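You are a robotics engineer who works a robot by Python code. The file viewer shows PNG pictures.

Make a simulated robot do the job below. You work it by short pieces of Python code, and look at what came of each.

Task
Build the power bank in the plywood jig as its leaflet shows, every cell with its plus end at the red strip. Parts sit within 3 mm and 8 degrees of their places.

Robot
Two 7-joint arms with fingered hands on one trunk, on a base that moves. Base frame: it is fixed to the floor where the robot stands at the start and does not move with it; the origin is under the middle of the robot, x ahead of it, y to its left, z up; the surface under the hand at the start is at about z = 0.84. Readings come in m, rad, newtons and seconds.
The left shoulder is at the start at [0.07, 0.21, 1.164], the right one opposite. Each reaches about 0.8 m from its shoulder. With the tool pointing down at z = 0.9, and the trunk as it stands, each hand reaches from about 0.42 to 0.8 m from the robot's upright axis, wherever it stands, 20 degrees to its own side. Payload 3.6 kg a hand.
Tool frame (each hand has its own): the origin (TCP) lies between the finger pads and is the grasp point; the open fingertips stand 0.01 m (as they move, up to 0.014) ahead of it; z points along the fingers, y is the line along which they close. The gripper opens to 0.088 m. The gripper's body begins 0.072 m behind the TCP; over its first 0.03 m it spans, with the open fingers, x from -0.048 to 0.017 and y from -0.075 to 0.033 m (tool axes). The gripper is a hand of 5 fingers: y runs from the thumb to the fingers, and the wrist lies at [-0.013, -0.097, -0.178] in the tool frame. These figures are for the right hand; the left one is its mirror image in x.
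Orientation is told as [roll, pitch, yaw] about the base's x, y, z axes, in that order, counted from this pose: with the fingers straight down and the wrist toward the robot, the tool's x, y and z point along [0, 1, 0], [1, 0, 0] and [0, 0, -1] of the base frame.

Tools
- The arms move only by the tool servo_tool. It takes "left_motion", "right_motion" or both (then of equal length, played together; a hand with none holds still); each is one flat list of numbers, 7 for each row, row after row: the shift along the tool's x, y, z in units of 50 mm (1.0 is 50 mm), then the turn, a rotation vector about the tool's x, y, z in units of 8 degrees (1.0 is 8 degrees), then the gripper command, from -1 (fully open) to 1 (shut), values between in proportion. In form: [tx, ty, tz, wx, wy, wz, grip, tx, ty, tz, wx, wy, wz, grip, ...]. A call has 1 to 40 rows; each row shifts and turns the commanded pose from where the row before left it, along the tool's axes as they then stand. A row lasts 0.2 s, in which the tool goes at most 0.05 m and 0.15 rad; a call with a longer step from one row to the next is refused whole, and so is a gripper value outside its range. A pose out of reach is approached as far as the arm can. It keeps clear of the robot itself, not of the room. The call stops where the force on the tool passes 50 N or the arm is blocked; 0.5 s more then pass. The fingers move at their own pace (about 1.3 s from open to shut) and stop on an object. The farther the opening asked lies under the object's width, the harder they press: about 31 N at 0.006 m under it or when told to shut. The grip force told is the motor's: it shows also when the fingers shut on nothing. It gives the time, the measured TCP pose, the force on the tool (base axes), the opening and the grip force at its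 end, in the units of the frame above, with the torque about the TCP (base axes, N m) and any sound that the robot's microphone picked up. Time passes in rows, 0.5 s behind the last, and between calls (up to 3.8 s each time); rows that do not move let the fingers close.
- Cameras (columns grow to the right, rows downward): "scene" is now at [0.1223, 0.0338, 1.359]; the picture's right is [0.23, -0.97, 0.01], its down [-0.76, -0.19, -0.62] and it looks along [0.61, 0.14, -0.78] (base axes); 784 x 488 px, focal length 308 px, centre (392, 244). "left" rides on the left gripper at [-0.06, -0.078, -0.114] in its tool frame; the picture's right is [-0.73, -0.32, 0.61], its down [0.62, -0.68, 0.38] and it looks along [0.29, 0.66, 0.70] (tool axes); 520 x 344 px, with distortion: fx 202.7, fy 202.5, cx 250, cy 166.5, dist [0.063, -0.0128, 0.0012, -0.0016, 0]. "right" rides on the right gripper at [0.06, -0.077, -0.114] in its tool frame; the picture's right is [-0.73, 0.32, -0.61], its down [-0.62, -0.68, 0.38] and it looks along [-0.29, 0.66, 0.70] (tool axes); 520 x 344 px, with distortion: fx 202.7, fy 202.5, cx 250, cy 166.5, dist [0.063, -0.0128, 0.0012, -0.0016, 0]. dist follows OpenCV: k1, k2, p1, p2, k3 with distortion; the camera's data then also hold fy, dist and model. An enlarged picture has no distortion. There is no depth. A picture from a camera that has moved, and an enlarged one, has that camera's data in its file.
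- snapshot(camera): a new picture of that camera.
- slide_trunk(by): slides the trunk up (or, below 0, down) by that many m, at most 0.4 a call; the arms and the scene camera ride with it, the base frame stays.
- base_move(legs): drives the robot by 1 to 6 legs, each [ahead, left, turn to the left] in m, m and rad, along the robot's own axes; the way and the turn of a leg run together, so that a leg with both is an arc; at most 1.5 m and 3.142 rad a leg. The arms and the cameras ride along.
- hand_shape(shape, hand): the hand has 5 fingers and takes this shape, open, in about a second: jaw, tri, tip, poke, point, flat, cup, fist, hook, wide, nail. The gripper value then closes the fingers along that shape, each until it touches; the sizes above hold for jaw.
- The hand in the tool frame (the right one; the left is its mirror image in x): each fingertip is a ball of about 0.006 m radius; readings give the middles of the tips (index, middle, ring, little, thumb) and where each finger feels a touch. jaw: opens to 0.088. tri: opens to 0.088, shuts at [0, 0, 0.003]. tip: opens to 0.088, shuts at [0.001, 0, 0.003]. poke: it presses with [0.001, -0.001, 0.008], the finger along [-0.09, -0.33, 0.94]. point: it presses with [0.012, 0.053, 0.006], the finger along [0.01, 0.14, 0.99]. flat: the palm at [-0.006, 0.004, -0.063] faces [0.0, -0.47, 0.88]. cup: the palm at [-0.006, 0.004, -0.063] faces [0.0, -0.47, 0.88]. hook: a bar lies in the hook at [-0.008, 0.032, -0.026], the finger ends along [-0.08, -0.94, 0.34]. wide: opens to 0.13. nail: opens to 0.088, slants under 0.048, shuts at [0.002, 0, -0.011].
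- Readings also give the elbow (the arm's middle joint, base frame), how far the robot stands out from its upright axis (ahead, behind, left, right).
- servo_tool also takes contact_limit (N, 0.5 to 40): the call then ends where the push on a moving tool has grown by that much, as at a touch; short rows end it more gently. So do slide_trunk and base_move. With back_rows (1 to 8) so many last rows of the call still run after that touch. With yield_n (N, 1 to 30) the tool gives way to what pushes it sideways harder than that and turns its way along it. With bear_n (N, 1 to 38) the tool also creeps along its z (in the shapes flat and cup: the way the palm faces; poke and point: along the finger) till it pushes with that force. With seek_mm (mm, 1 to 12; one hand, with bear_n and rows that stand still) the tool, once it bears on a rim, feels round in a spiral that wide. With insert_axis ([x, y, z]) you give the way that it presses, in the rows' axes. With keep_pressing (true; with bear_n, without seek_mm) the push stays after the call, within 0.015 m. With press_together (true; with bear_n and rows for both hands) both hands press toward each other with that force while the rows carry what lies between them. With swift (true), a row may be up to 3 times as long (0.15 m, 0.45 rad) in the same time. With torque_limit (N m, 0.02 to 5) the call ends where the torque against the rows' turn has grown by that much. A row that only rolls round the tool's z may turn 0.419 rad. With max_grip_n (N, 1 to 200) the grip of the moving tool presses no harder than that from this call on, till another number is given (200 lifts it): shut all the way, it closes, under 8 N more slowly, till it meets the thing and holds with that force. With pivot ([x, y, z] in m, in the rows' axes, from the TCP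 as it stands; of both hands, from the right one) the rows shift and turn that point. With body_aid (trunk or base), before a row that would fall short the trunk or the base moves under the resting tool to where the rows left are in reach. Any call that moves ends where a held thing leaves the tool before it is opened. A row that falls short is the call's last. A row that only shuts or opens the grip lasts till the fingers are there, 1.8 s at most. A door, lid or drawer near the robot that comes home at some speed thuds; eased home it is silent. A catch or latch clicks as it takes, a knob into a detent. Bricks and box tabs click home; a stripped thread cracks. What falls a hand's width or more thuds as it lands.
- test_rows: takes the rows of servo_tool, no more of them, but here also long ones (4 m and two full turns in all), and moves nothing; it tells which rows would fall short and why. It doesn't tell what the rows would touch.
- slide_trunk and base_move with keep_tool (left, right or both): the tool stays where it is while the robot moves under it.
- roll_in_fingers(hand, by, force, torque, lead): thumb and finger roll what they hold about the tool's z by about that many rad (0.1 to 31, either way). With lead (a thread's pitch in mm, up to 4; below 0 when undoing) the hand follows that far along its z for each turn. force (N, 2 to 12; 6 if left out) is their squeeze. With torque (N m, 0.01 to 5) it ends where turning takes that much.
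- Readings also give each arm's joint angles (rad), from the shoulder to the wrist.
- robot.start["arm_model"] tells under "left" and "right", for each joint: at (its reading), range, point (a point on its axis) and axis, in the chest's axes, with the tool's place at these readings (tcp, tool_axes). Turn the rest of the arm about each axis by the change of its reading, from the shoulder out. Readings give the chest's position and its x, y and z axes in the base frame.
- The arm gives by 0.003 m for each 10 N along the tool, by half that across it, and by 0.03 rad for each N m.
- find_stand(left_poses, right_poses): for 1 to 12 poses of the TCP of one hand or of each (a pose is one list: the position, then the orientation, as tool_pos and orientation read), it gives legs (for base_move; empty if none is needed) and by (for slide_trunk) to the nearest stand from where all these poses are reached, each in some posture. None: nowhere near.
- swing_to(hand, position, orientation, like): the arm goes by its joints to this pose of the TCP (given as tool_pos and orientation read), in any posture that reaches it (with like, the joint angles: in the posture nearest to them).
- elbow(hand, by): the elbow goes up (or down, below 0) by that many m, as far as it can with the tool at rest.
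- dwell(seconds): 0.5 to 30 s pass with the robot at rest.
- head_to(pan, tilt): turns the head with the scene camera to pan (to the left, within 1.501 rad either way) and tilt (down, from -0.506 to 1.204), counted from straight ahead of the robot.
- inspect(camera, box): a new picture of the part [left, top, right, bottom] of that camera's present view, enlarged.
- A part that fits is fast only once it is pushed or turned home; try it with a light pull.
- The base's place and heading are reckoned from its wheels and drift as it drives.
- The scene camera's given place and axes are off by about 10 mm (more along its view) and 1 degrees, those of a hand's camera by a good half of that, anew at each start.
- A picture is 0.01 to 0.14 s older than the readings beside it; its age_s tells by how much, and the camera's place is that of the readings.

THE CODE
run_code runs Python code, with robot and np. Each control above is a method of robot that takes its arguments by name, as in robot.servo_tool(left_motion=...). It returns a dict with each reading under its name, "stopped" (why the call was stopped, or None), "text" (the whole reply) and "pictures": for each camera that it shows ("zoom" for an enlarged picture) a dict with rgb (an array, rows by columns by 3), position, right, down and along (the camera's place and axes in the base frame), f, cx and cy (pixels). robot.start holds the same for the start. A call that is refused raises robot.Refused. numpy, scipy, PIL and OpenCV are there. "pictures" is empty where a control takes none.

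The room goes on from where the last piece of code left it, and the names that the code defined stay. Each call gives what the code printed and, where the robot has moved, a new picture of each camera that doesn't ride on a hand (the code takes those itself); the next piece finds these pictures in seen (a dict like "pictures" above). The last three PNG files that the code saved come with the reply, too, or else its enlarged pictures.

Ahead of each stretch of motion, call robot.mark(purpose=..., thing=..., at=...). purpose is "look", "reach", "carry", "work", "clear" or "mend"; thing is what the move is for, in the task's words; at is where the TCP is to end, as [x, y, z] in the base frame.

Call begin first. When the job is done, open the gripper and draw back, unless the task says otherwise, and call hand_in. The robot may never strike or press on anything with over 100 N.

Request:
begin()

```text
The code runs in /workdir/runs/start0.
time_s: 0.0
left_tool_pos: [0.465, 0.2696, 1.1662]
left_orientation: [-0.002, 0.0, -0.004]
left_ft_force: [-0.1, -1.0, -0.1]
left_wrist_torque: [0.0, -0.03, -0.04]
left_width: 0.0877
left_finger_force: 0.1
left_shape: jaw
left_fingertips: [[-0.0053, 0.0496, 0.0015], [0.0087, 0.0496, 0.0035], [0.0231, 0.0499, 0.0006], [0.0356, 0.0478, -0.0161], [0.0001, -0.05, 0.0013]]
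left_joint angles: [-0.251, 2.224, 0.571, 2.051, 1.758, -1.03, 0.871]
left_elbow: [0.1428, 0.443, 1.3512]
right_tool_pos: [0.5381, -0.1766, 1.0452]
right_orientation: [-0.001, -0.004, -0.001]
right_ft_force: [0.0, 0.1, 0.1]
right_wrist_torque: [0.03, 0.02, 0.0]
right_width: 0.0873
right_finger_force: 0.1
right_shape: jaw
right_fingertips: [[0.0046, 0.0498, 0.0019], [-0.0091, 0.0493, 0.003], [-0.023, 0.0501, -0.0001], [-0.0365, 0.0478, -0.0164], [0.0, -0.05, 0.0003]]
right_joint angles: [1.593, 0.918, -1.433, 1.953, -2.049, 1.377, -2.082]
right_elbow: [0.2808, -0.4371, 1.1734]
trunk travel left (down, up): [-0.7, 0.24]
robot x, y, heading: [0.0013, 0.0026, -0.001]
stands out: [0.602, 0.269, 0.537, 0.491]
chest position: [-0.0088, 0.0137, 1.1651]
chest axes: [[1.0, 0.0002, 0.0075], [-0.0001, 0.9999, -0.0103], [-0.0075, 0.0103, 0.9999]]
head pan, tilt: [0.236, 0.902]
at 0 s; pictures: scene
```

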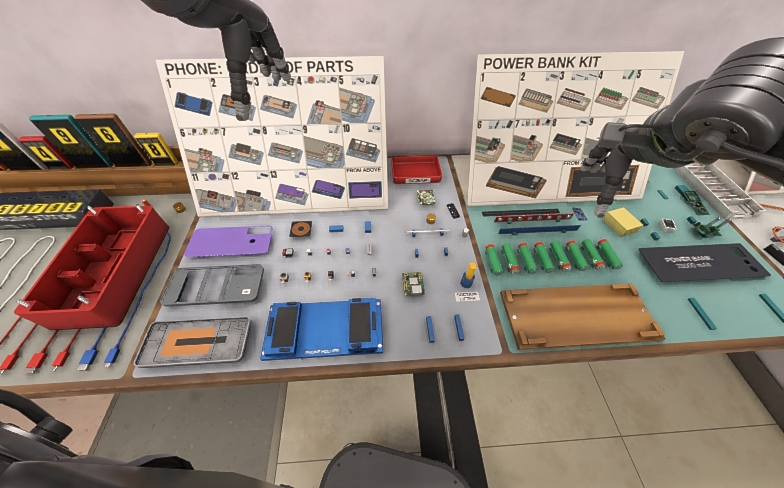

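```python
from PIL import Image
import json
def sv(p,name):
    Image.fromarray(p['rgb']).save(name)
print(robot.start.keys())
print({k:v for k,v in robot.start['pictures']['scene'].items() if k!='rgb'})
r=robot.inspect(camera='scene',box=[465,45,690,210]); sv(r['pictures']['zoom'],'a.png')
print(r['text'])
r=robot.inspect(camera='scene',box=[470,160,784,360]); sv(r['pictures']['zoom'],'b.png')
```

```text
dict_keys(['stopped', 'text', 'time_s', 'left_tool_pos', 'left_orientation', 'left_ft_force', 'left_wrist_torque', 'left_width', 'left_finger_force', 'left_shape', 'left_fingertips', 'left_joint angles', 'left_elbow', 'right_tool_pos', 'right_orientation', 'right_ft_force', 'right_wrist_torque', 'right_width', 'right_finger_force', 'right_shape', 'right_fingertips', 'right_joint angles', 'right_elbow', 'trunk travel left (down, up)', 'robot x, y, heading', 'stands out', 'chest position', 'chest axes', 'head pan, tilt', 'pictures', 'arm_model'])
{'position': array([0.1223, 0.0338, 1.359 ]), 'right': array([ 0.2337, -0.9722,  0.0117]), 'down': array([-0.758 , -0.1897, -0.624 ]), 'along': array([ 0.6089,  0.1369, -0.7813]), 'f': 307.8, 'cx': 392.0, 'cy': 244.0, 'age_s': 0.094}
2.96 times; it has an f, cx and cy of its own
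at 0 s; pictures: a.png, b.png
```

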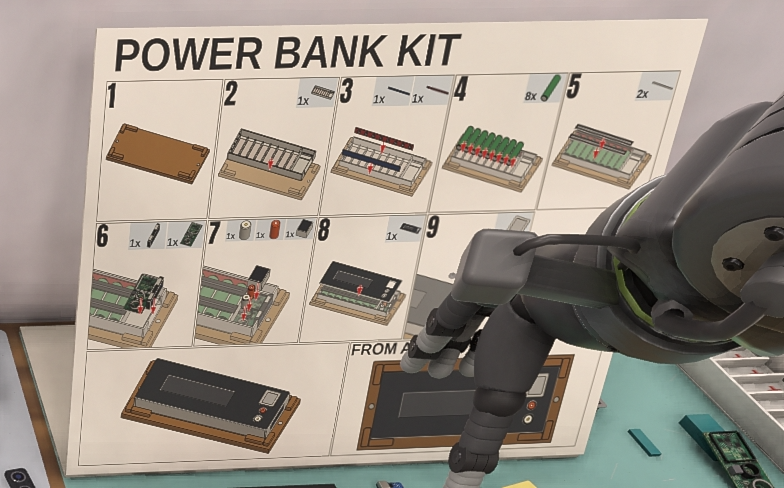

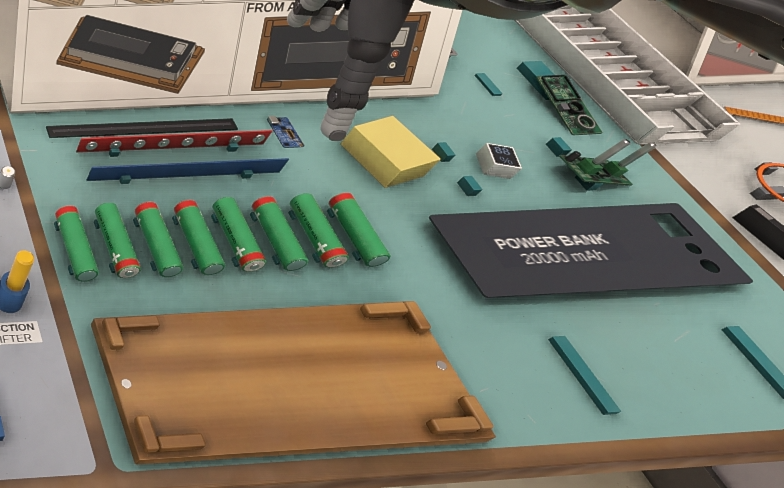

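```python
def insp(box,name,cam='scene'):
    r=robot.inspect(camera=cam,box=box); p=r['pictures']['zoom']; sv(p,name); return p
insp([475,66,565,122],'a.png')
insp([555,63,665,122],'b.png')
insp([472,115,572,165],'c.png')
```

```text
at 0 s; pictures: a.png, b.png, c.png
```

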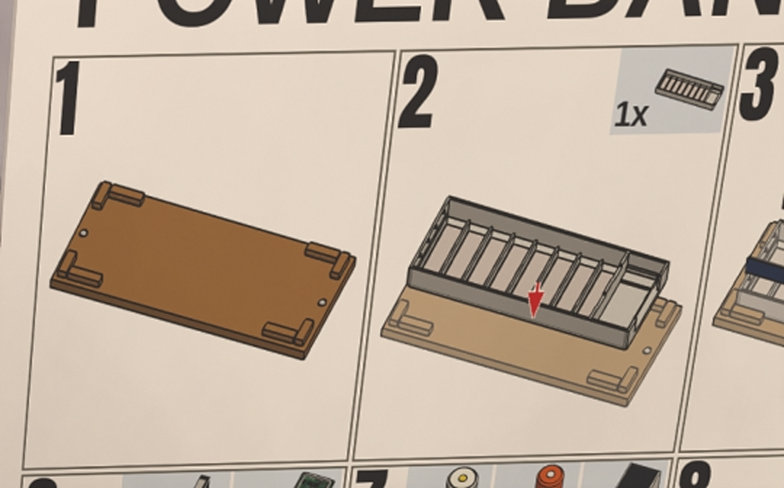

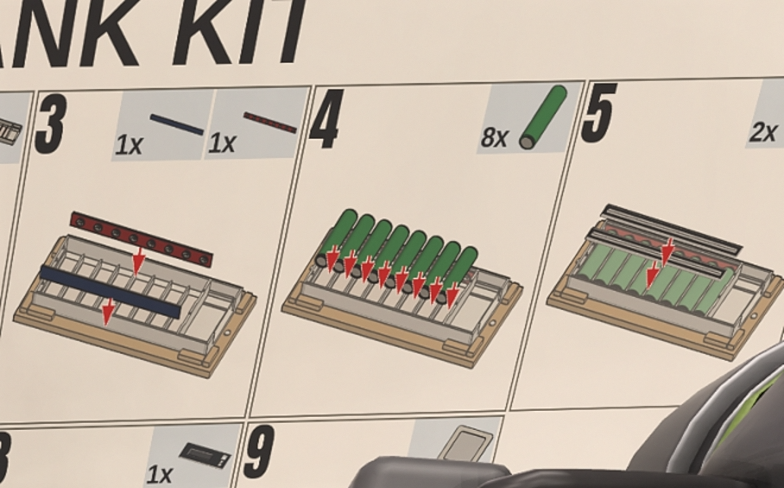

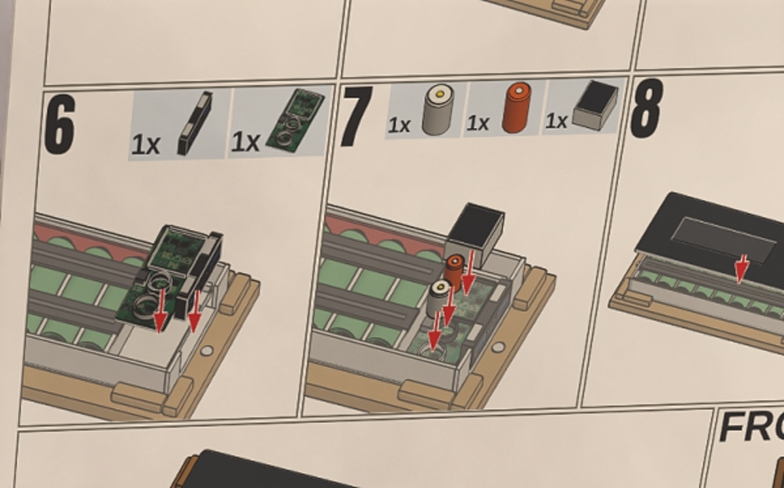

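```python
def ray(p,u,v):
    d=np.array(p['along'])+np.array(p['right'])*(u-p['cx'])/p['f']+np.array(p['down'])*(v-p['cy'])/p.get('fy',p['f'])
    return d/np.linalg.norm(d)
def onz(p,u,v,z):
    d=ray(p,u,v); o=np.array(p['position']); return o+d*(z-o[2])/d[2]
def proj(p,X):
    q=np.array(X)-np.array(p['position'])
    zz=q@np.array(p['along'])
    return np.array([p['cx']+p['f']*(q@np.array(p['right']))/zz, p['cy']+p['f']*(q@np.array(p['down']))/zz]).T
np.set_printoptions(precision=4,suppress=True,linewidth=150)
S=robot.start['pictures']['scene']
for n,(u,v) in dict(jigFL=(518,347),jigFR=(665,336),jigBL=(502,290),jigBR=(636,284),cell1=(493,260),cell8=(610,254),lid=(703,263),tray=(725,195),sponge=(622,220),leafL=(470,205),leafR=(645,200),edge=(600,362)).items():
    print(n,onz(S,u,v,0.84))
insp([660,150,784,250],'a.png')
insp([560,190,700,260],'b.png')
insp([470,195,610,280],'c.png')
```

```text
jigFL [ 0.3598 -0.1372  0.84  ]
jigFR [ 0.4419 -0.3901  0.84  ]
jigBL [ 0.4676 -0.1086  0.84  ]
jigBR [ 0.5455 -0.3668  0.84  ]
cell1 [ 0.5364 -0.0892  0.84  ]
cell8 [ 0.6128 -0.3312  0.84  ]
lid [ 0.635  -0.5168  0.84  ]
tray [ 0.8841 -0.6522  0.84  ]
sponge [ 0.7264 -0.3783  0.84  ]
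leafL [ 0.6895 -0.0296  0.84  ]
leafR [ 0.8138 -0.4492  0.84  ]
edge [ 0.3664 -0.27    0.84  ]
at 0 s; pictures: a.png, b.png, c.png
```

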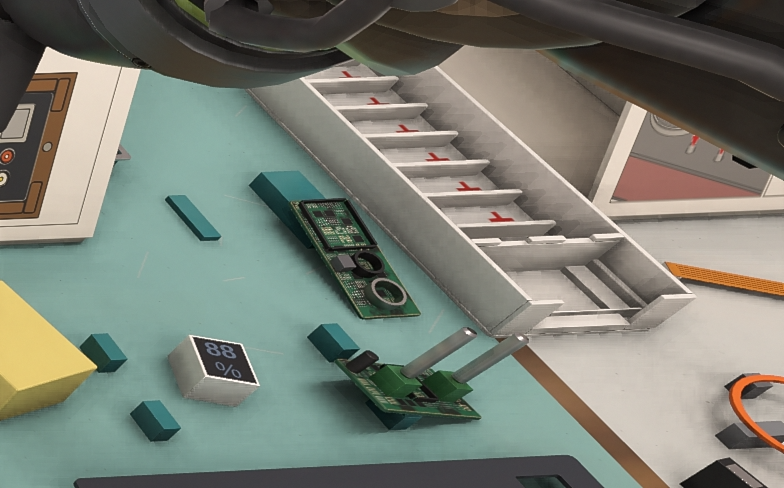

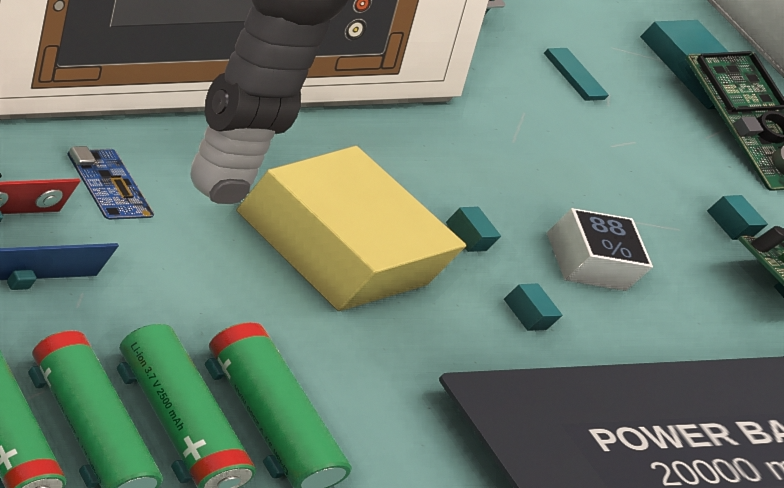

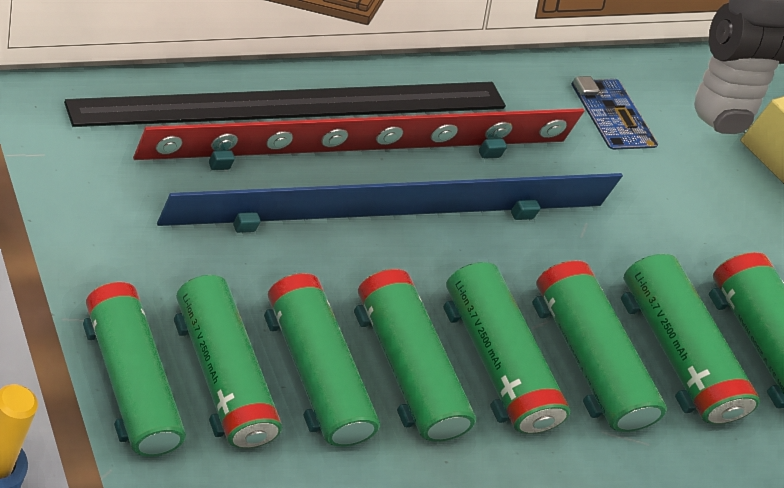

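```python
r=robot.snapshot(camera='right'); R0=r['pictures']['right']; sv(R0,'a.png')
print({k:v for k,v in R0.items() if k!='rgb'})
r=robot.snapshot(camera='left'); sv(r['pictures']['left'],'b.png')
print(json.dumps(robot.start['arm_model'],default=lambda x:np.array(x).tolist()))
```

```text
{'position': array([ 0.4607, -0.1173,  1.1598]), 'right': array([ 0.3205, -0.7244,  0.6104]), 'down': array([-0.6806, -0.6243, -0.3834]), 'along': array([ 0.6588, -0.2925, -0.6931]), 'f': 202.7, 'cx': 250.0, 'cy': 166.5, 'fy': 202.5, 'dist': array([ 0.063 , -0.0128,  0.0012, -0.0016,  0.    ]), 'model': 'radial', 'age_s': 0.101}
{"left": {"at": [-0.25133, 2.22372, 0.57072, 2.05163, 1.75755, -1.03009, 0.87144], "range": [[-1.15192, 2.96706], [-0.40143, 2.56563], [-2.56563, 2.56563], [0.03491, 2.51327], [-2.86234, 2.86234], [-1.41372, 1.41372], [-3.00197, 3.00197]], "point": [[0.0787, 0.1304, -0.0004], [0.0787, 0.1983, 0.0003], [0.093, 0.2709, 0.0551], [0.1533, 0.4305, 0.1887], [0.2393, 0.3852, 0.1972], [0.3872, 0.255, 0.1771], [0.4197, 0.2557, 0.1327]], "axis": [[-0.0001, -0.9999, -0.0103], [0.9667, 0.0026, -0.2559], [-0.1555, -0.7883, -0.5954], [0.3512, 0.5192, -0.7792], [-0.7467, 0.6574, 0.1015], [-0.6203, -0.633, -0.4632], [-0.5903, -0.0121, 0.8071]], "slides": [false, false, false, false, false, false, false], "tcp": [0.4815, 0.2452, -0.0023], "tool_axes": [[0.004, 0.9998, 0.0179], [0.9999, -0.0038, -0.0144], [-0.0143, 0.018, -0.9997]]}, "right": {"at": [1.59383, 0.91769, -1.43257, 1.95233, -2.04919, 1.37654, -2.08148], "range": [[-1.15192, 2.96706], [-0.40143, 2.56563], [-2.56563, 2.56563], [0.03491, 2.51327], [-2.86234, 2.86234], [-1.41372, 1.41372], [-3.00197, 3.00197]], "point": [[0.0787, -0.1543, -0.0033], [0.0787, -0.2222, -0.004], [0.1346, -0.2953, -0.0039], [0.2879, -0.4484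, 0.001], [0.3596, -0.3839, 0.0162], [0.4589, -0.215, 0.0448], [0.4915, -0.2142, 0.0005]], "axis": [[-0.0001, -0.9999, -0.0103], [0.0156, 0.0103, -0.9998], [0.6075, -0.7943, 0.0013], [-0.125, -0.0939, 0.9877], [0.5017, 0.8529, 0.1446], [-0.7023, 0.4992, -0.5075], [0.5923, 0.0145, -0.8056]], "slides": [false, false, false, false, false, false, false], "tcp": [0.5537, -0.1991, -0.1339], "tool_axes": [[0.0011, 0.9998, 0.0187], [0.9999, -0.0009, -0.0118], [-0.0118, 0.0188, -0.9998]]}}
at 0 s; pictures: a.png, b.png
```

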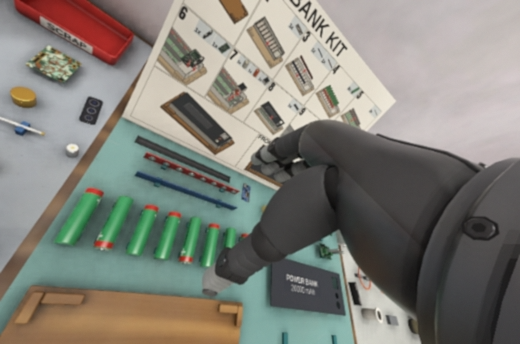

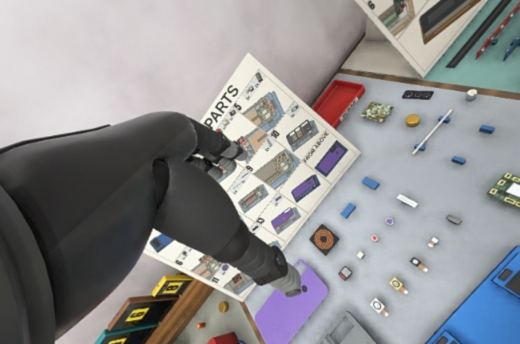

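```python
insp([260,30,400,150],'a.png','right')
robot.mark(purpose='look',thing='power bank kit',at=[0.538,-0.177,1.045])
r=robot.head_to(pan=-0.55,tilt=0.8)
print(r['text'])
```

```text
time_s: 1.5
left_tool_pos: [0.4636, 0.2676, 1.1656]
left_orientation: [-0.004, -0.002, -0.006]
left_ft_force: [0.3, -0.2, -0.6]
left_wrist_torque: [0.01, -0.02, 0.0]
left_width: 0.0877
left_finger_force: 0.2
left_shape: jaw
left_fingertips: [[-0.0053, 0.0496, 0.0015], [0.0087, 0.0496, 0.0035], [0.0231, 0.0499, 0.0006], [0.0356, 0.0478, -0.0161], [0.0001, -0.05, 0.0013]]
left_joint angles: [-0.253, 2.224, 0.571, 2.054, 1.756, -1.026, 0.874]
left_elbow: [0.1406, 0.4426, 1.3481]
right_tool_pos: [0.5381, -0.1771, 1.045]
right_orientation: [-0.003, -0.005, -0.003]
right_ft_force: [-1.1, 0.2, 0.4]
right_wrist_torque: [-0.02, 0.01, -0.01]
right_width: 0.0873
right_finger_force: 0.0
right_shape: jaw
right_fingertips: [[0.0046, 0.0498, 0.0019], [-0.0091, 0.0493, 0.003], [-0.023, 0.0501, -0.0001], [-0.0365, 0.0478, -0.0164], [0.0, -0.05, 0.0003]]
right_joint angles: [1.593, 0.92, -1.433, 1.955, -2.053, 1.375, -2.08]
right_elbow: [0.2774, -0.4363, 1.1733]
trunk travel left (down, up): [-0.7, 0.24]
robot x, y, heading: [0.0013, 0.0026, -0.001]
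stands out: [0.602, 0.269, 0.537, 0.492]
chest position: [-0.0088, 0.0137, 1.1651]
chest axes: [[1.0, 0.0002, 0.0075], [-0.0002, 0.9999, -0.0102], [-0.0075, 0.0102, 0.9999]]
head pan, tilt: [-0.55, 0.799]
at 2 s; pictures: scene, a.png
```

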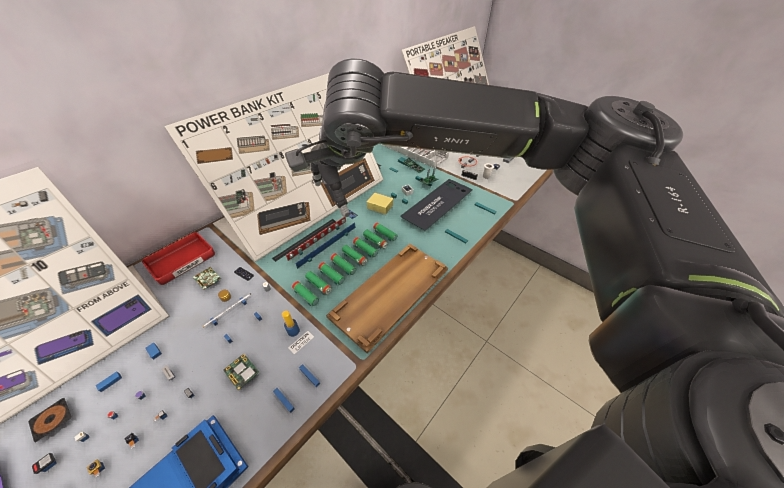

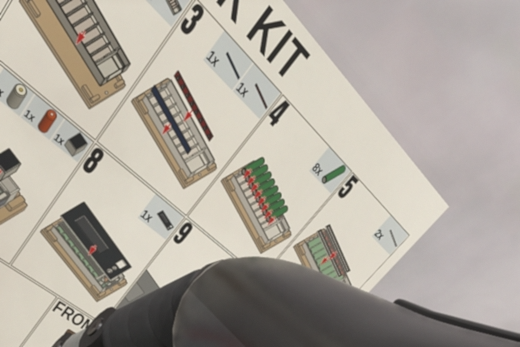

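```python
S1=seen['scene']
a=onz(S,20,392,0.84); b=onz(S,770,342,0.84)
print(a,b, np.arctan2(*(b-a)[[1,0]])+np.pi/2)
a1=onz(S1,255,480,0.84); b1=onz(S1,550,170,0.84)
print(a1,b1, np.arctan2(*(b1-a1)[[1,0]])+np.pi/2)
for n,(u,v) in dict(matFL=(362,360),matFR=(517,205),jigFL=(365,353),jigFR=(448,272),jigBR=(412,246),lid=(437,205),sponge=(380,204),disp=(407,190),tray=(430,158)).items():
    print(n,onz(S1,u,v,0.84))
insp([350,130,530,250],'a.png')
insp([330,380,784,488],'b.png')
```

```text
[0.1043 0.6121 0.84  ] [ 0.4741 -0.5668  0.84  ] 0.30398052716832646
[0.2724 0.089  0.84  ] [ 0.587  -0.9165  0.84  ] 0.3031725408998638
matFL [ 0.3461 -0.1146  0.84  ]
matFR [ 0.5146 -0.6872  0.84  ]
jigFL [ 0.3547 -0.1251  0.84  ]
jigFR [ 0.4249 -0.3708  0.84  ]
jigBR [ 0.5336 -0.3478  0.84  ]
lid [ 0.6297 -0.4967  0.84  ]
sponge [ 0.7153 -0.3636  0.84  ]
disp [ 0.7321 -0.4646  0.84  ]
tray [ 0.8454 -0.632   0.84  ]
at 2 s; pictures: a.png, b.png
```

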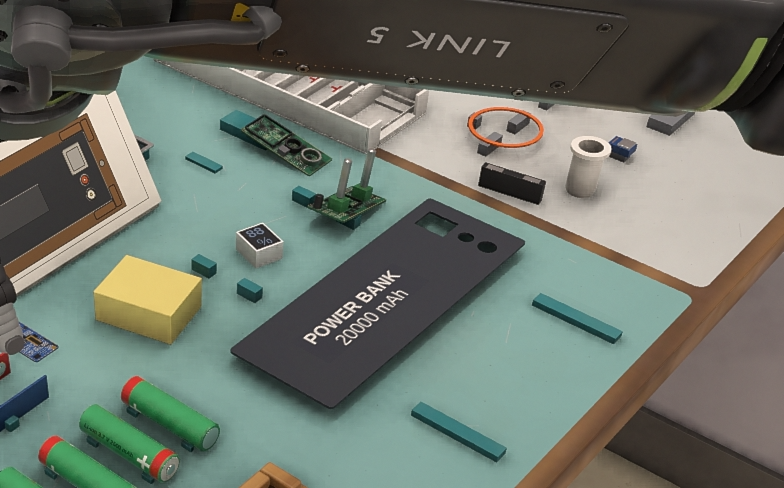

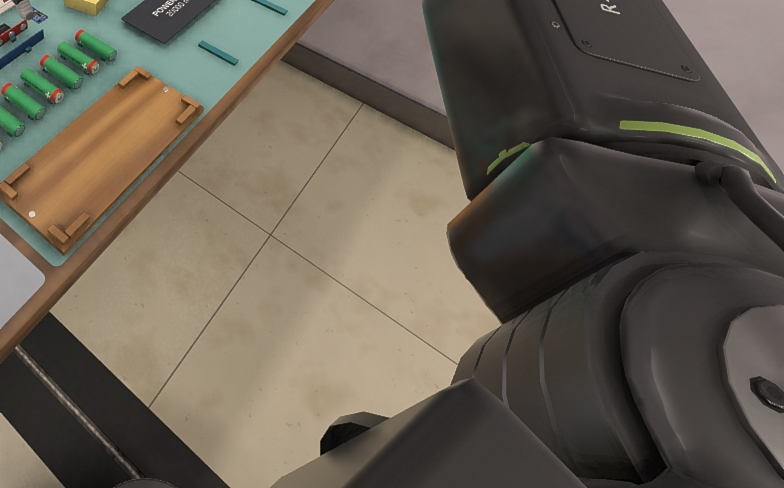

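```python
TH=0.303
eu=np.array([np.cos(TH),np.sin(TH),0]); ev=np.array([-np.sin(TH),np.cos(TH),0]); ez=np.array([0,0,1.])
RT=np.array([eu,ev,ez]).T
def T(X): return np.array(X)@RT      # base -> table
def B(U): return np.array(U)@RT.T    # table -> base
for n,(u,v,z) in dict(wall1=(497,242,0),wall2=(590,285,0),foot1=(330,415,0.03),foot2=(400,485,0.03),foot3=(360,390,0.03),foot4=(465,488,0.03)).items():
    print(n,T(onz(S1,u,v,z)))
for n,(u,v,z) in dict(basefront=(360,443,0.3),bf2=(440,463,0.3),foot=(420,440,0.03),foot2=(475,440,0.03),foot3=(480,487,0.03)).items():
    print(n,T(onz(S,u,v,z)))
for n,(u,v) in dict(matFL=(362,360),matFR=(517,205),jigFL=(365,353),jigFR=(448,272),jigBR=(412,246),lid=(437,205),sponge=(380,204),disp=(407,190),tray=(430,158),port=(468,176)).items():
    print(n,T(onz(S1,u,v,0.84)))
insp([400,180,784,420],'a.png')
```

```text
wall1 [ 0.5062 -1.5489  0.    ]
wall2 [-0.0443 -1.5822  0.    ]
foot1 [ 0.5302 -0.1949  0.03  ]
foot2 [ 0.1811 -0.2092  0.03  ]
foot3 [ 0.5087 -0.3395  0.03  ]
foot4 [ 0.0079 -0.3499  0.03  ]
basefront [0.2381 0.0689 0.3   ]
bf2 [ 0.1757 -0.1553  0.3   ]
foot [ 0.2613 -0.1318  0.03  ]
foot2 [ 0.248  -0.3336  0.03  ]
foot3 [ 0.1132 -0.3187  0.03  ]
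matFL [ 0.2961 -0.2126  0.84  ]
matFR [ 0.2861 -0.8094  0.84  ]
jigFL [ 0.3012 -0.2253  0.84  ]
jigFR [ 0.2949 -0.4807  0.84  ]
jigBR [ 0.4055 -0.4912  0.84  ]
lid [ 0.4528 -0.6619  0.84  ]
sponge [ 0.5743 -0.5605  0.84  ]
disp [ 0.5601 -0.6619  0.84  ]
tray [ 0.6183 -0.8554  0.84  ]
port [ 0.465  -0.8454  0.84  ]
at 2 s; pictures: a.png
```

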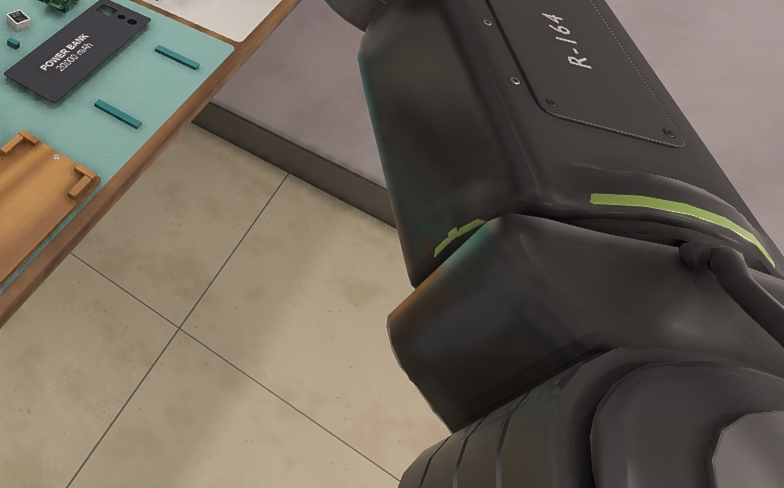

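```python
def leg_to(r,U,heading):
    x,y,h=r['robot x, y, heading']
    d=B([U[0],U[1],0])[:2]-np.array([x,y]); c,s=np.cos(h),np.sin(h)
    d=np.array([c*d[0]+s*d[1],-s*d[0]+c*d[1]]); t=heading-h
    if abs(t)>1e-3:
        V=np.array([[np.sin(t)/t,-(1-np.cos(t))/t],[(1-np.cos(t))/t,np.sin(t)/t]]); d=np.linalg.solve(V,d)
    return [float(d[0]),float(d[1]),float(t)]
lg=leg_to(r,[-0.12,-0.52],TH); print(lg)
robot.mark(purpose='reach',thing='power bank kit',at=B([0.42,-0.70,1.045]).tolist())
r=robot.base_move(legs=[lg]); print(r['text'])
r=robot.head_to(pan=0.0,tilt=0.85)
```

```text
[-0.04171720303186975, -0.5366131543721767, 0.304]
time_s: 5.0
left_tool_pos: [0.3993, -0.1325, 1.1641]
left_orientation: [-0.003, 0.003, 0.311]
left_ft_force: [0.1, 0.4, -0.2]
left_wrist_torque: [-0.01, -0.01, 0.01]
left_width: 0.0877
left_finger_force: 0.0
left_shape: jaw
left_fingertips: [[-0.0053, 0.0496, 0.0015], [0.0087, 0.0496, 0.0035], [0.0231, 0.0499, 0.0006], [0.0356, 0.0478, -0.0161], [0.0001, -0.05, 0.0013]]
left_joint angles: [-0.206, 2.171, 0.548, 2.079, 1.745, -1.049, 0.859]
left_elbow: [0.0218, -0.0566, 1.3414]
right_tool_pos: [0.6093, -0.5327, 1.0414]
right_orientation: [-0.002, -0.003, 0.313]
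right_ft_force: [-0.1, -0.2, -0.2]
right_wrist_torque: [-0.03, 0.0, 0.01]
right_width: 0.0878
right_finger_force: 0.1
right_shape: jaw
right_fingertips: [[0.0046, 0.0498, 0.0019], [-0.0091, 0.0493, 0.003], [-0.023, 0.0501, -0.0001], [-0.0365, 0.0478, -0.0164], [0.0, -0.05, 0.0003]]
right_joint angles: [1.607, 0.906, -1.431, 1.986, -2.056, 1.41, -2.047]
right_elbow: [0.4425, -0.8546, 1.1767]
trunk travel left (down, up): [-0.7, 0.24]
robot x, y, heading: [0.0399, -0.5301, 0.313]
stands out: [0.605, 0.267, 0.534, 0.5]
chest position: [0.0421, -0.5301, 1.1634]
chest axes: [[0.9506, 0.3104, -0.0028], [-0.3104, 0.9506, 0.0], [0.0026, 0.0009, 1.0]]
head pan, tilt: [-0.55, 0.799]
at 6 s; pictures: scene
```

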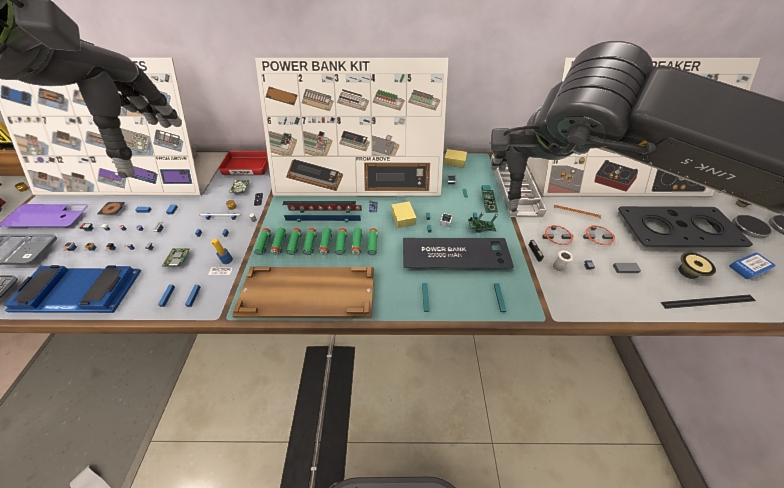

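```python
S2=seen['scene']; print({k:v for k,v in S2.items() if k!='rgb'})
insp([335,112,450,195],'a.png')
insp([425,140,555,240],'b.png')
insp([500,190,660,320],'c.png')
```

```text
{'position': array([ 0.1727, -0.4863,  1.3611]), 'right': array([ 0.3109, -0.9504,  0.0002]), 'down': array([-0.7152, -0.2341, -0.6585]), 'along': array([ 0.626 ,  0.2046, -0.7525]), 'f': 307.8, 'cx': 392.0, 'cy': 244.0, 'age_s': 0.084}
at 6 s; pictures: a.png, b.png, c.png
```

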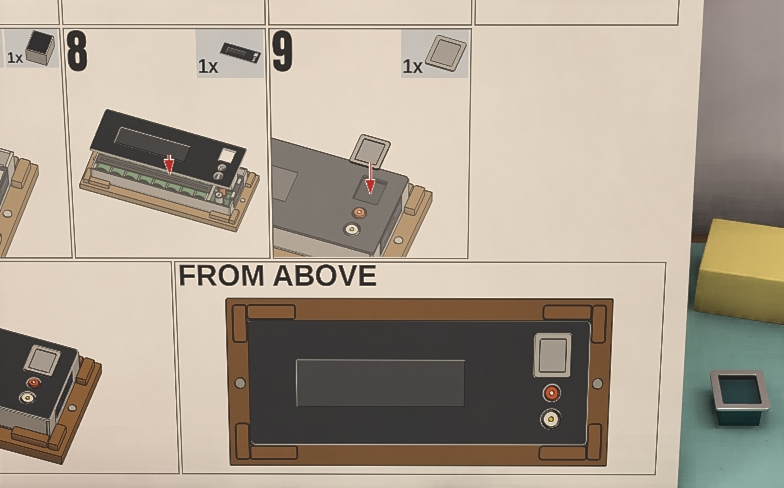

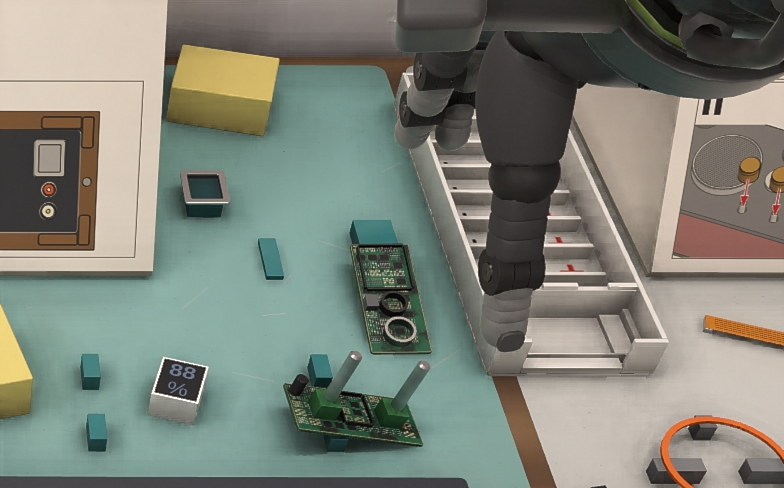

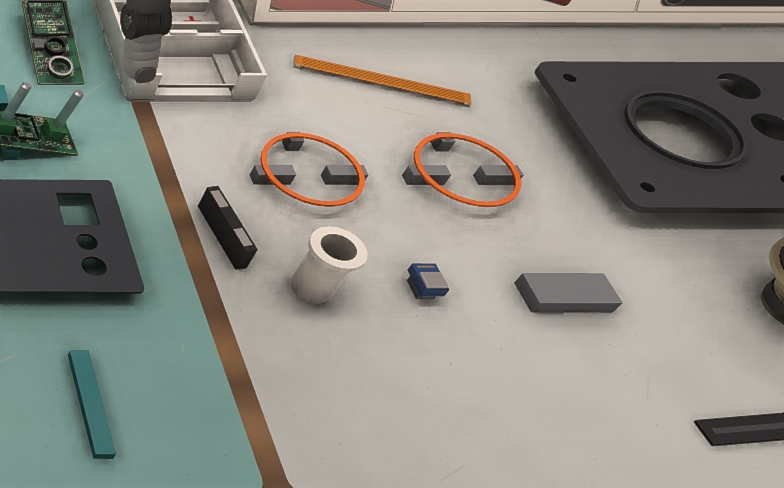

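```python
insp([160,140,290,240],'a.png')
insp([0,180,200,320],'b.png')
insp([620,180,784,330],'c.png')
```

```text
at 6 s; pictures: a.png, b.png, c.png
```

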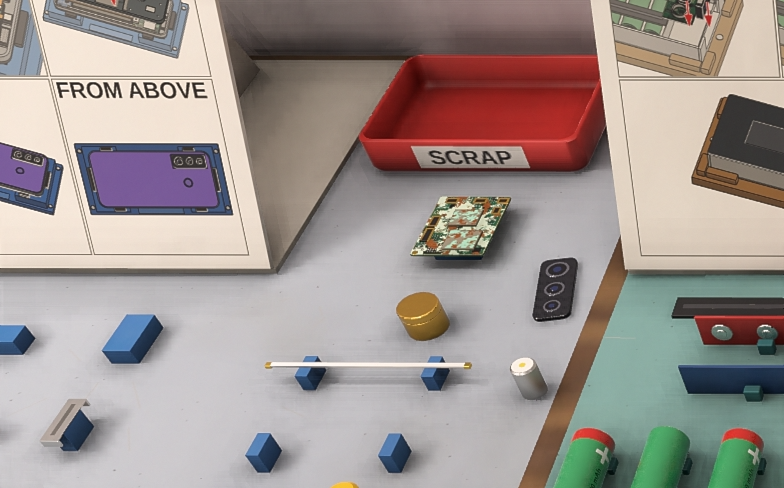

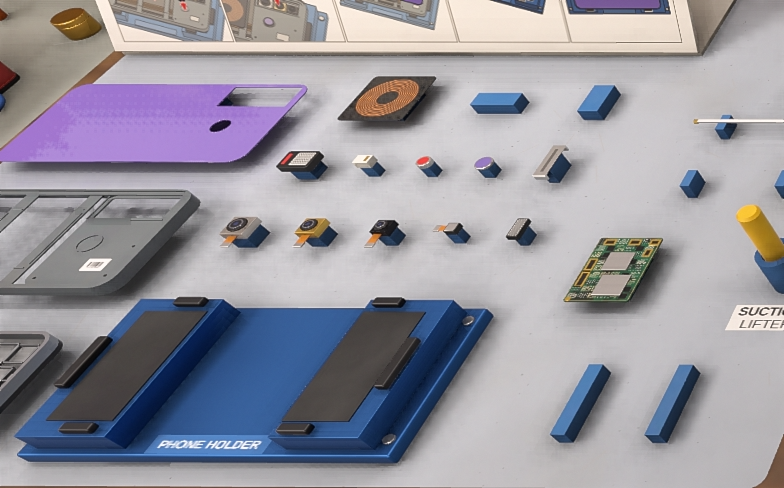

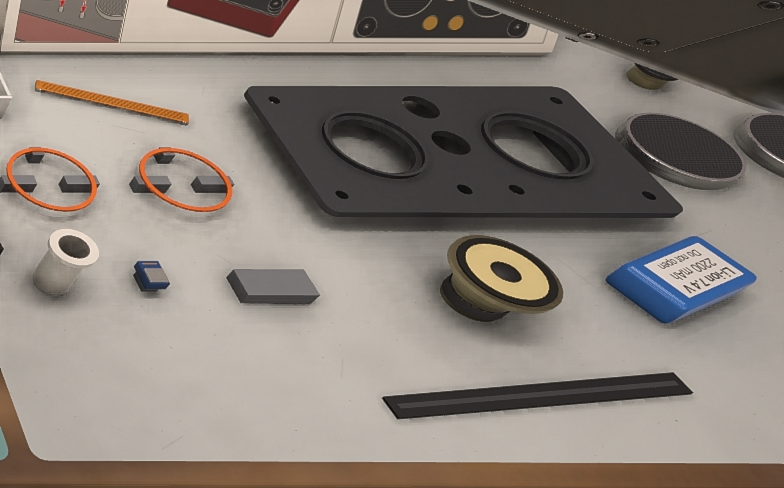

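```python
insp([0,130,70,210],'a.png')
insp([264,112,340,160],'b.png')
im=Image.fromarray(S['rgb']).crop((120,170,260,260)).resize((840,540),Image.LANCZOS); im.save('c.png')
```

```text
at 6 s; pictures: a.png, b.png, c.png
```

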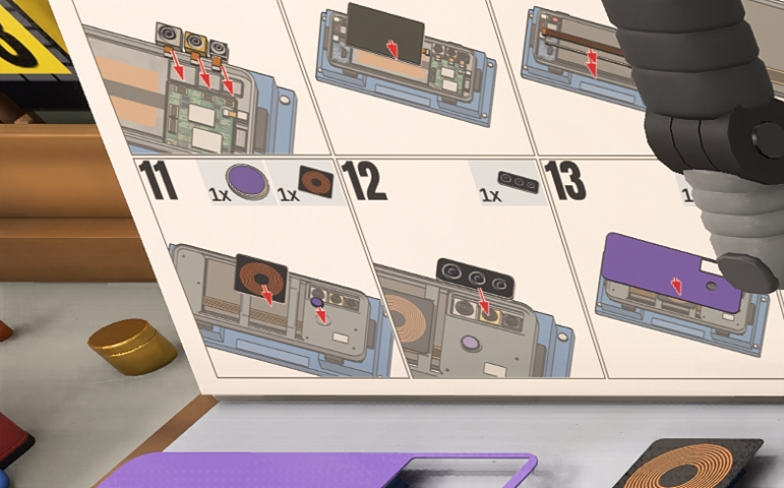

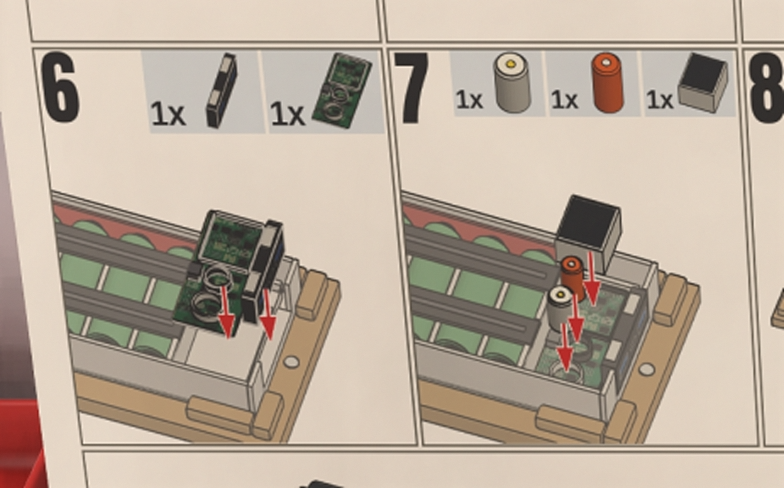

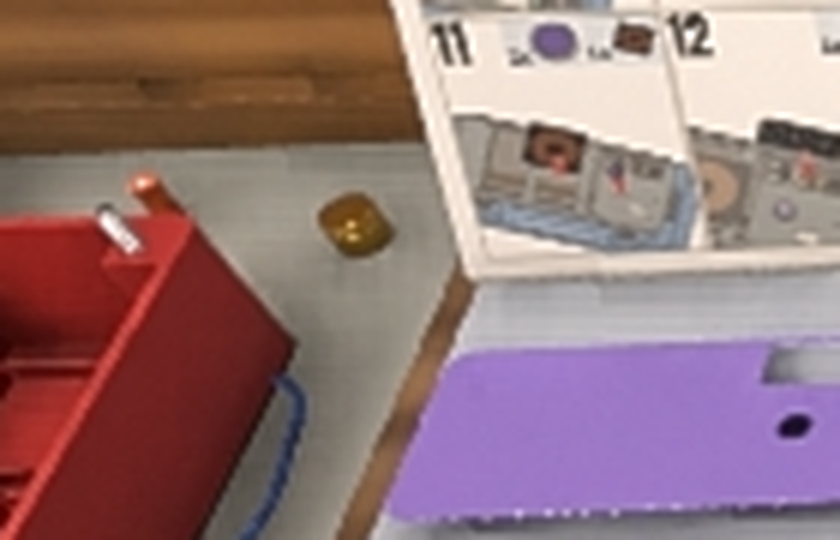

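```python
import cv2, pickle
from scipy.spatial.transform import Rotation as Rot
from scipy.optimize import least_squares
p=insp([236,255,386,325],'a.png'); print({k:v for k,v in p.items() if k!='rgb'}, p['rgb'].shape)
P_jig=p
rr=robot.snapshot(camera='right'); print(rr.keys()); print(rr['text']); sv(rr['pictures']['right'],'b.png')
rr=robot.snapshot(camera='left'); sv(rr['pictures']['left'],'c.png')
print(r['text'])
```

```text
{'position': array([ 0.1727, -0.4863,  1.3611]), 'right': array([ 0.3109, -0.9504,  0.0002]), 'down': array([-0.7152, -0.2341, -0.6585]), 'along': array([ 0.626 ,  0.2046, -0.7525]), 'f': 1608.9, 'cx': 815.4, 'cy': 3.6, 'age_s': 0.084} (488, 784, 3)
dict_keys(['stopped', 'text', 'taken', 'pictures'])
taken
time_s: 6.3
left_tool_pos: [0.3993, -0.1315, 1.1639]
left_orientation: [-0.005, 0.001, 0.311]
left_ft_force: [0.0, -0.5, -0.5]
left_wrist_torque: [0.02, 0.0, 0.0]
left_width: 0.0877
left_finger_force: 0.0
left_shape: jaw
left_fingertips: [[-0.0053, 0.0496, 0.0015], [0.0087, 0.0496, 0.0035], [0.0231, 0.0499, 0.0006], [0.0356, 0.0478, -0.0161], [0.0001, -0.05, 0.0013]]
left_joint angles: [-0.206, 2.169, 0.548, 2.079, 1.745, -1.049, 0.857]
left_elbow: [0.0218, -0.0566, 1.3414]
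right_tool_pos: [0.6078, -0.5331, 1.0428]
right_orientation: [-0.002, -0.003, 0.313]
right_ft_force: [-0.2, -0.4, 1.3]
right_wrist_torque: [0.04, -0.03, 0.0]
right_width: 0.0878
right_finger_force: 0.1
right_shape: jaw
right_fingertips: [[0.0046, 0.0498, 0.0019], [-0.0091, 0.0493, 0.003], [-0.023, 0.0501, -0.0001], [-0.0365, 0.0478, -0.0164], [0.0, -0.05, 0.0003]]
right_joint angles: [1.607, 0.904, -1.431, 1.988, -2.056, 1.41, -2.046]
right_elbow: [0.4425, -0.8546, 1.1767]
trunk travel left (down, up): [-0.7, 0.24]
robot x, y, heading: [0.04, -0.5301, 0.313]
stands out: [0.605, 0.267, 0.534, 0.5]
chest position: [0.0416, -0.53, 1.1634]
chest axes: [[0.9506, 0.3104, -0.0024], [-0.3104, 0.9506, -0.0002], [0.0022, 0.0009, 1.0]]
head pan, tilt: [0.0, 0.85]
at 6 s; pictures: a.png, b.png, c.png
```

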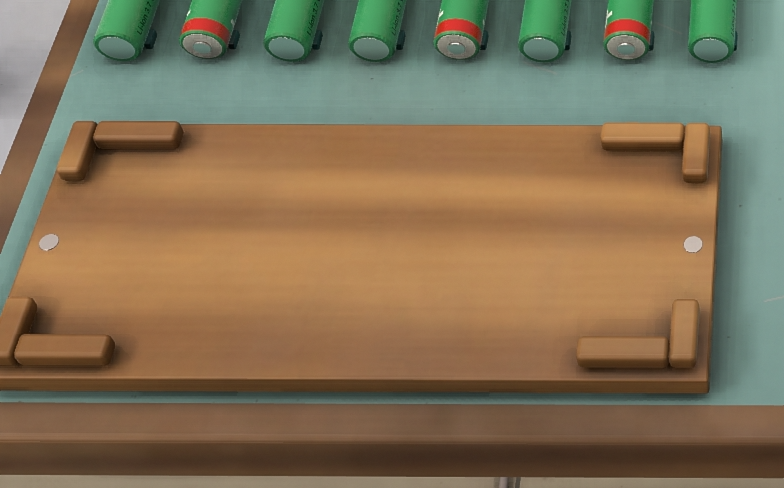

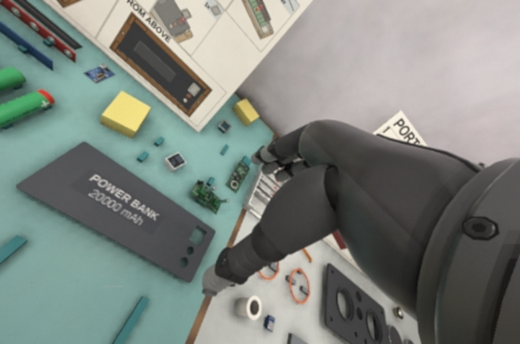

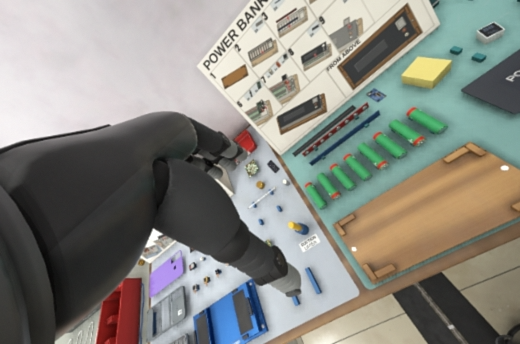

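```python
lib = r'''
import numpy as np, cv2, time, pickle
from PIL import Image
from scipy.spatial.transform import Rotation as Rot
from scipy.optimize import least_squares
R0TOOL=np.array([[0,1,0],[1,0,0],[0,0,-1.]]).T
def toolR(o): return Rot.from_euler('xyz',o).as_matrix()@R0TOOL
def toolO(R): return Rot.from_matrix(R@R0TOOL.T).as_euler('xyz')
def H(R,p):
    M=np.eye(4); M[:3,:3]=R; M[:3,3]=p; return M
def Hx(x): return H(Rot.from_rotvec(x[3:6]).as_matrix(),x[:3])
def ap(M,X): return np.asarray(X,float)@M[:3,:3].T+M[:3,3]
def camH(p):
    R=np.array([p['right'],p['down'],p['along']],float).T
    U,_,Vt=np.linalg.svd(R); return H(U@Vt,p['position'])
def toolH(r,hand): return H(toolR(r[hand+'_orientation']),r[hand+'_tool_pos'])
SZ={'scene':(784,488),'left':(520,344),'right':(520,344)}
def capture(robot,cam,box=None,k=4):
    """stitched pinhole picture of box of the camera's view, k times enlarged"""
    rr=robot.snapshot(camera=cam); p0=rr['pictures'][cam]; rd=rr['taken'] if isinstance(rr.get('taken'),dict) else None
    W,Hh=SZ[cam]
    if box is None: box=[0,0,W,Hh]
    l,t,r_,b=[max(0,box[0]),max(0,box[1]),min(W,box[2]),min(Hh,box[3])]
    tw,th=W/k,Hh/k
    nx=max(1,int(np.ceil((r_-l-tw)/(tw*0.9)))+1); ny=max(1,int(np.ceil((b-t-th)/(th*0.9)))+1)
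    xs=np.linspace(l,r_-tw,nx) if nx>1 else [np.clip((l+r_-tw)/2,0,W-tw)]
    ys=np.linspace(t,b-th,ny) if ny>1 else [np.clip((t+b-th)/2,0,Hh-th)]
    F=p0['f']*k; C0=camH(p0)
    x0=(min(xs)-p0['cx'])*k; y0=(min(ys)-p0['cy'])*k
    w=int((max(xs)+tw-min(xs))*k); h=int((max(ys)+th-min(ys))*k)
    K=np.array([[F,0,-x0],[0,F,-y0],[0,0,1]])
    acc=np.zeros((h,w,3),np.float32); ws=np.zeros((h,w),np.float32)
    for y in ys:
        for x in xs:
            z=robot.inspect(camera=cam,box=[int(round(x)),int(round(y)),int(round(x+tw)),int(round(y+th))])['pictures']['zoom']
            Kz=np.array([[z['f'],0,z['cx']-0.5],[0,z.get('fy',z['f']),z['cy']-0.5],[0,0,1]])
            Rz=camH(z)[:3,:3]
            Hm=K@C0[:3,:3].T@Rz@np.linalg.inv(Kz)
            hh,ww=z['rgb'].shape[:2]
            wt=np.minimum(np.minimum(np.arange(hh)+1,hh-np.arange(hh))[:,None],np.minimum(np.arange(ww)+1,ww-np.arange(ww))[None,:]).astype(np.float32)
            wt=np.clip(wt-2,0,20)**2
            im=cv2.warpPerspective(z['rgb'].astype(np.float32),Hm,(w,h),flags=cv2.INTER_CUBIC,borderMode=cv2.BORDER_REPLICATE)
            wm=cv2.warpPerspective(wt,Hm,(w,h))
            acc+=im*wm[...,None]; ws+=wm
    img=np.clip(acc/np.maximum(ws,1e-6)[...,None],0,255).astype(np.uint8)
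    return dict(cam=cam,img=img,K=K,C=C0,text=rr['text'],raw=p0['rgb'],taken=rr.get('taken'))
'''
open('lib.py','w').write(lib); exec(lib)
print(type(rr['taken']), rr['taken'] if not isinstance(rr['taken'],dict) else list(rr['taken'].keys()))
t=time.time()
VS=capture(robot,'scene',[150,40,784,340],k=5); print(time.time()-t,VS['img'].shape)
VL=capture(robot,'left',[190,0,520,344],k=4); print(time.time()-t,VL['img'].shape)
VR=capture(robot,'right',[0,0,420,344],k=4); print(time.time()-t,VR['img'].shape)
Image.fromarray(VS['img']).save('a.png');Image.fromarray(VL['img']).save('b.png');Image.fromarray(VR['img']).save('c.png')
```

```text
<class 'str'> 
42.39169764518738 (1500, 3170, 3)
61.46454071998596 (1376, 1320, 3)
87.55295252799988 (1376, 1680, 3)
at 6 s; pictures: b.png, c.png
```

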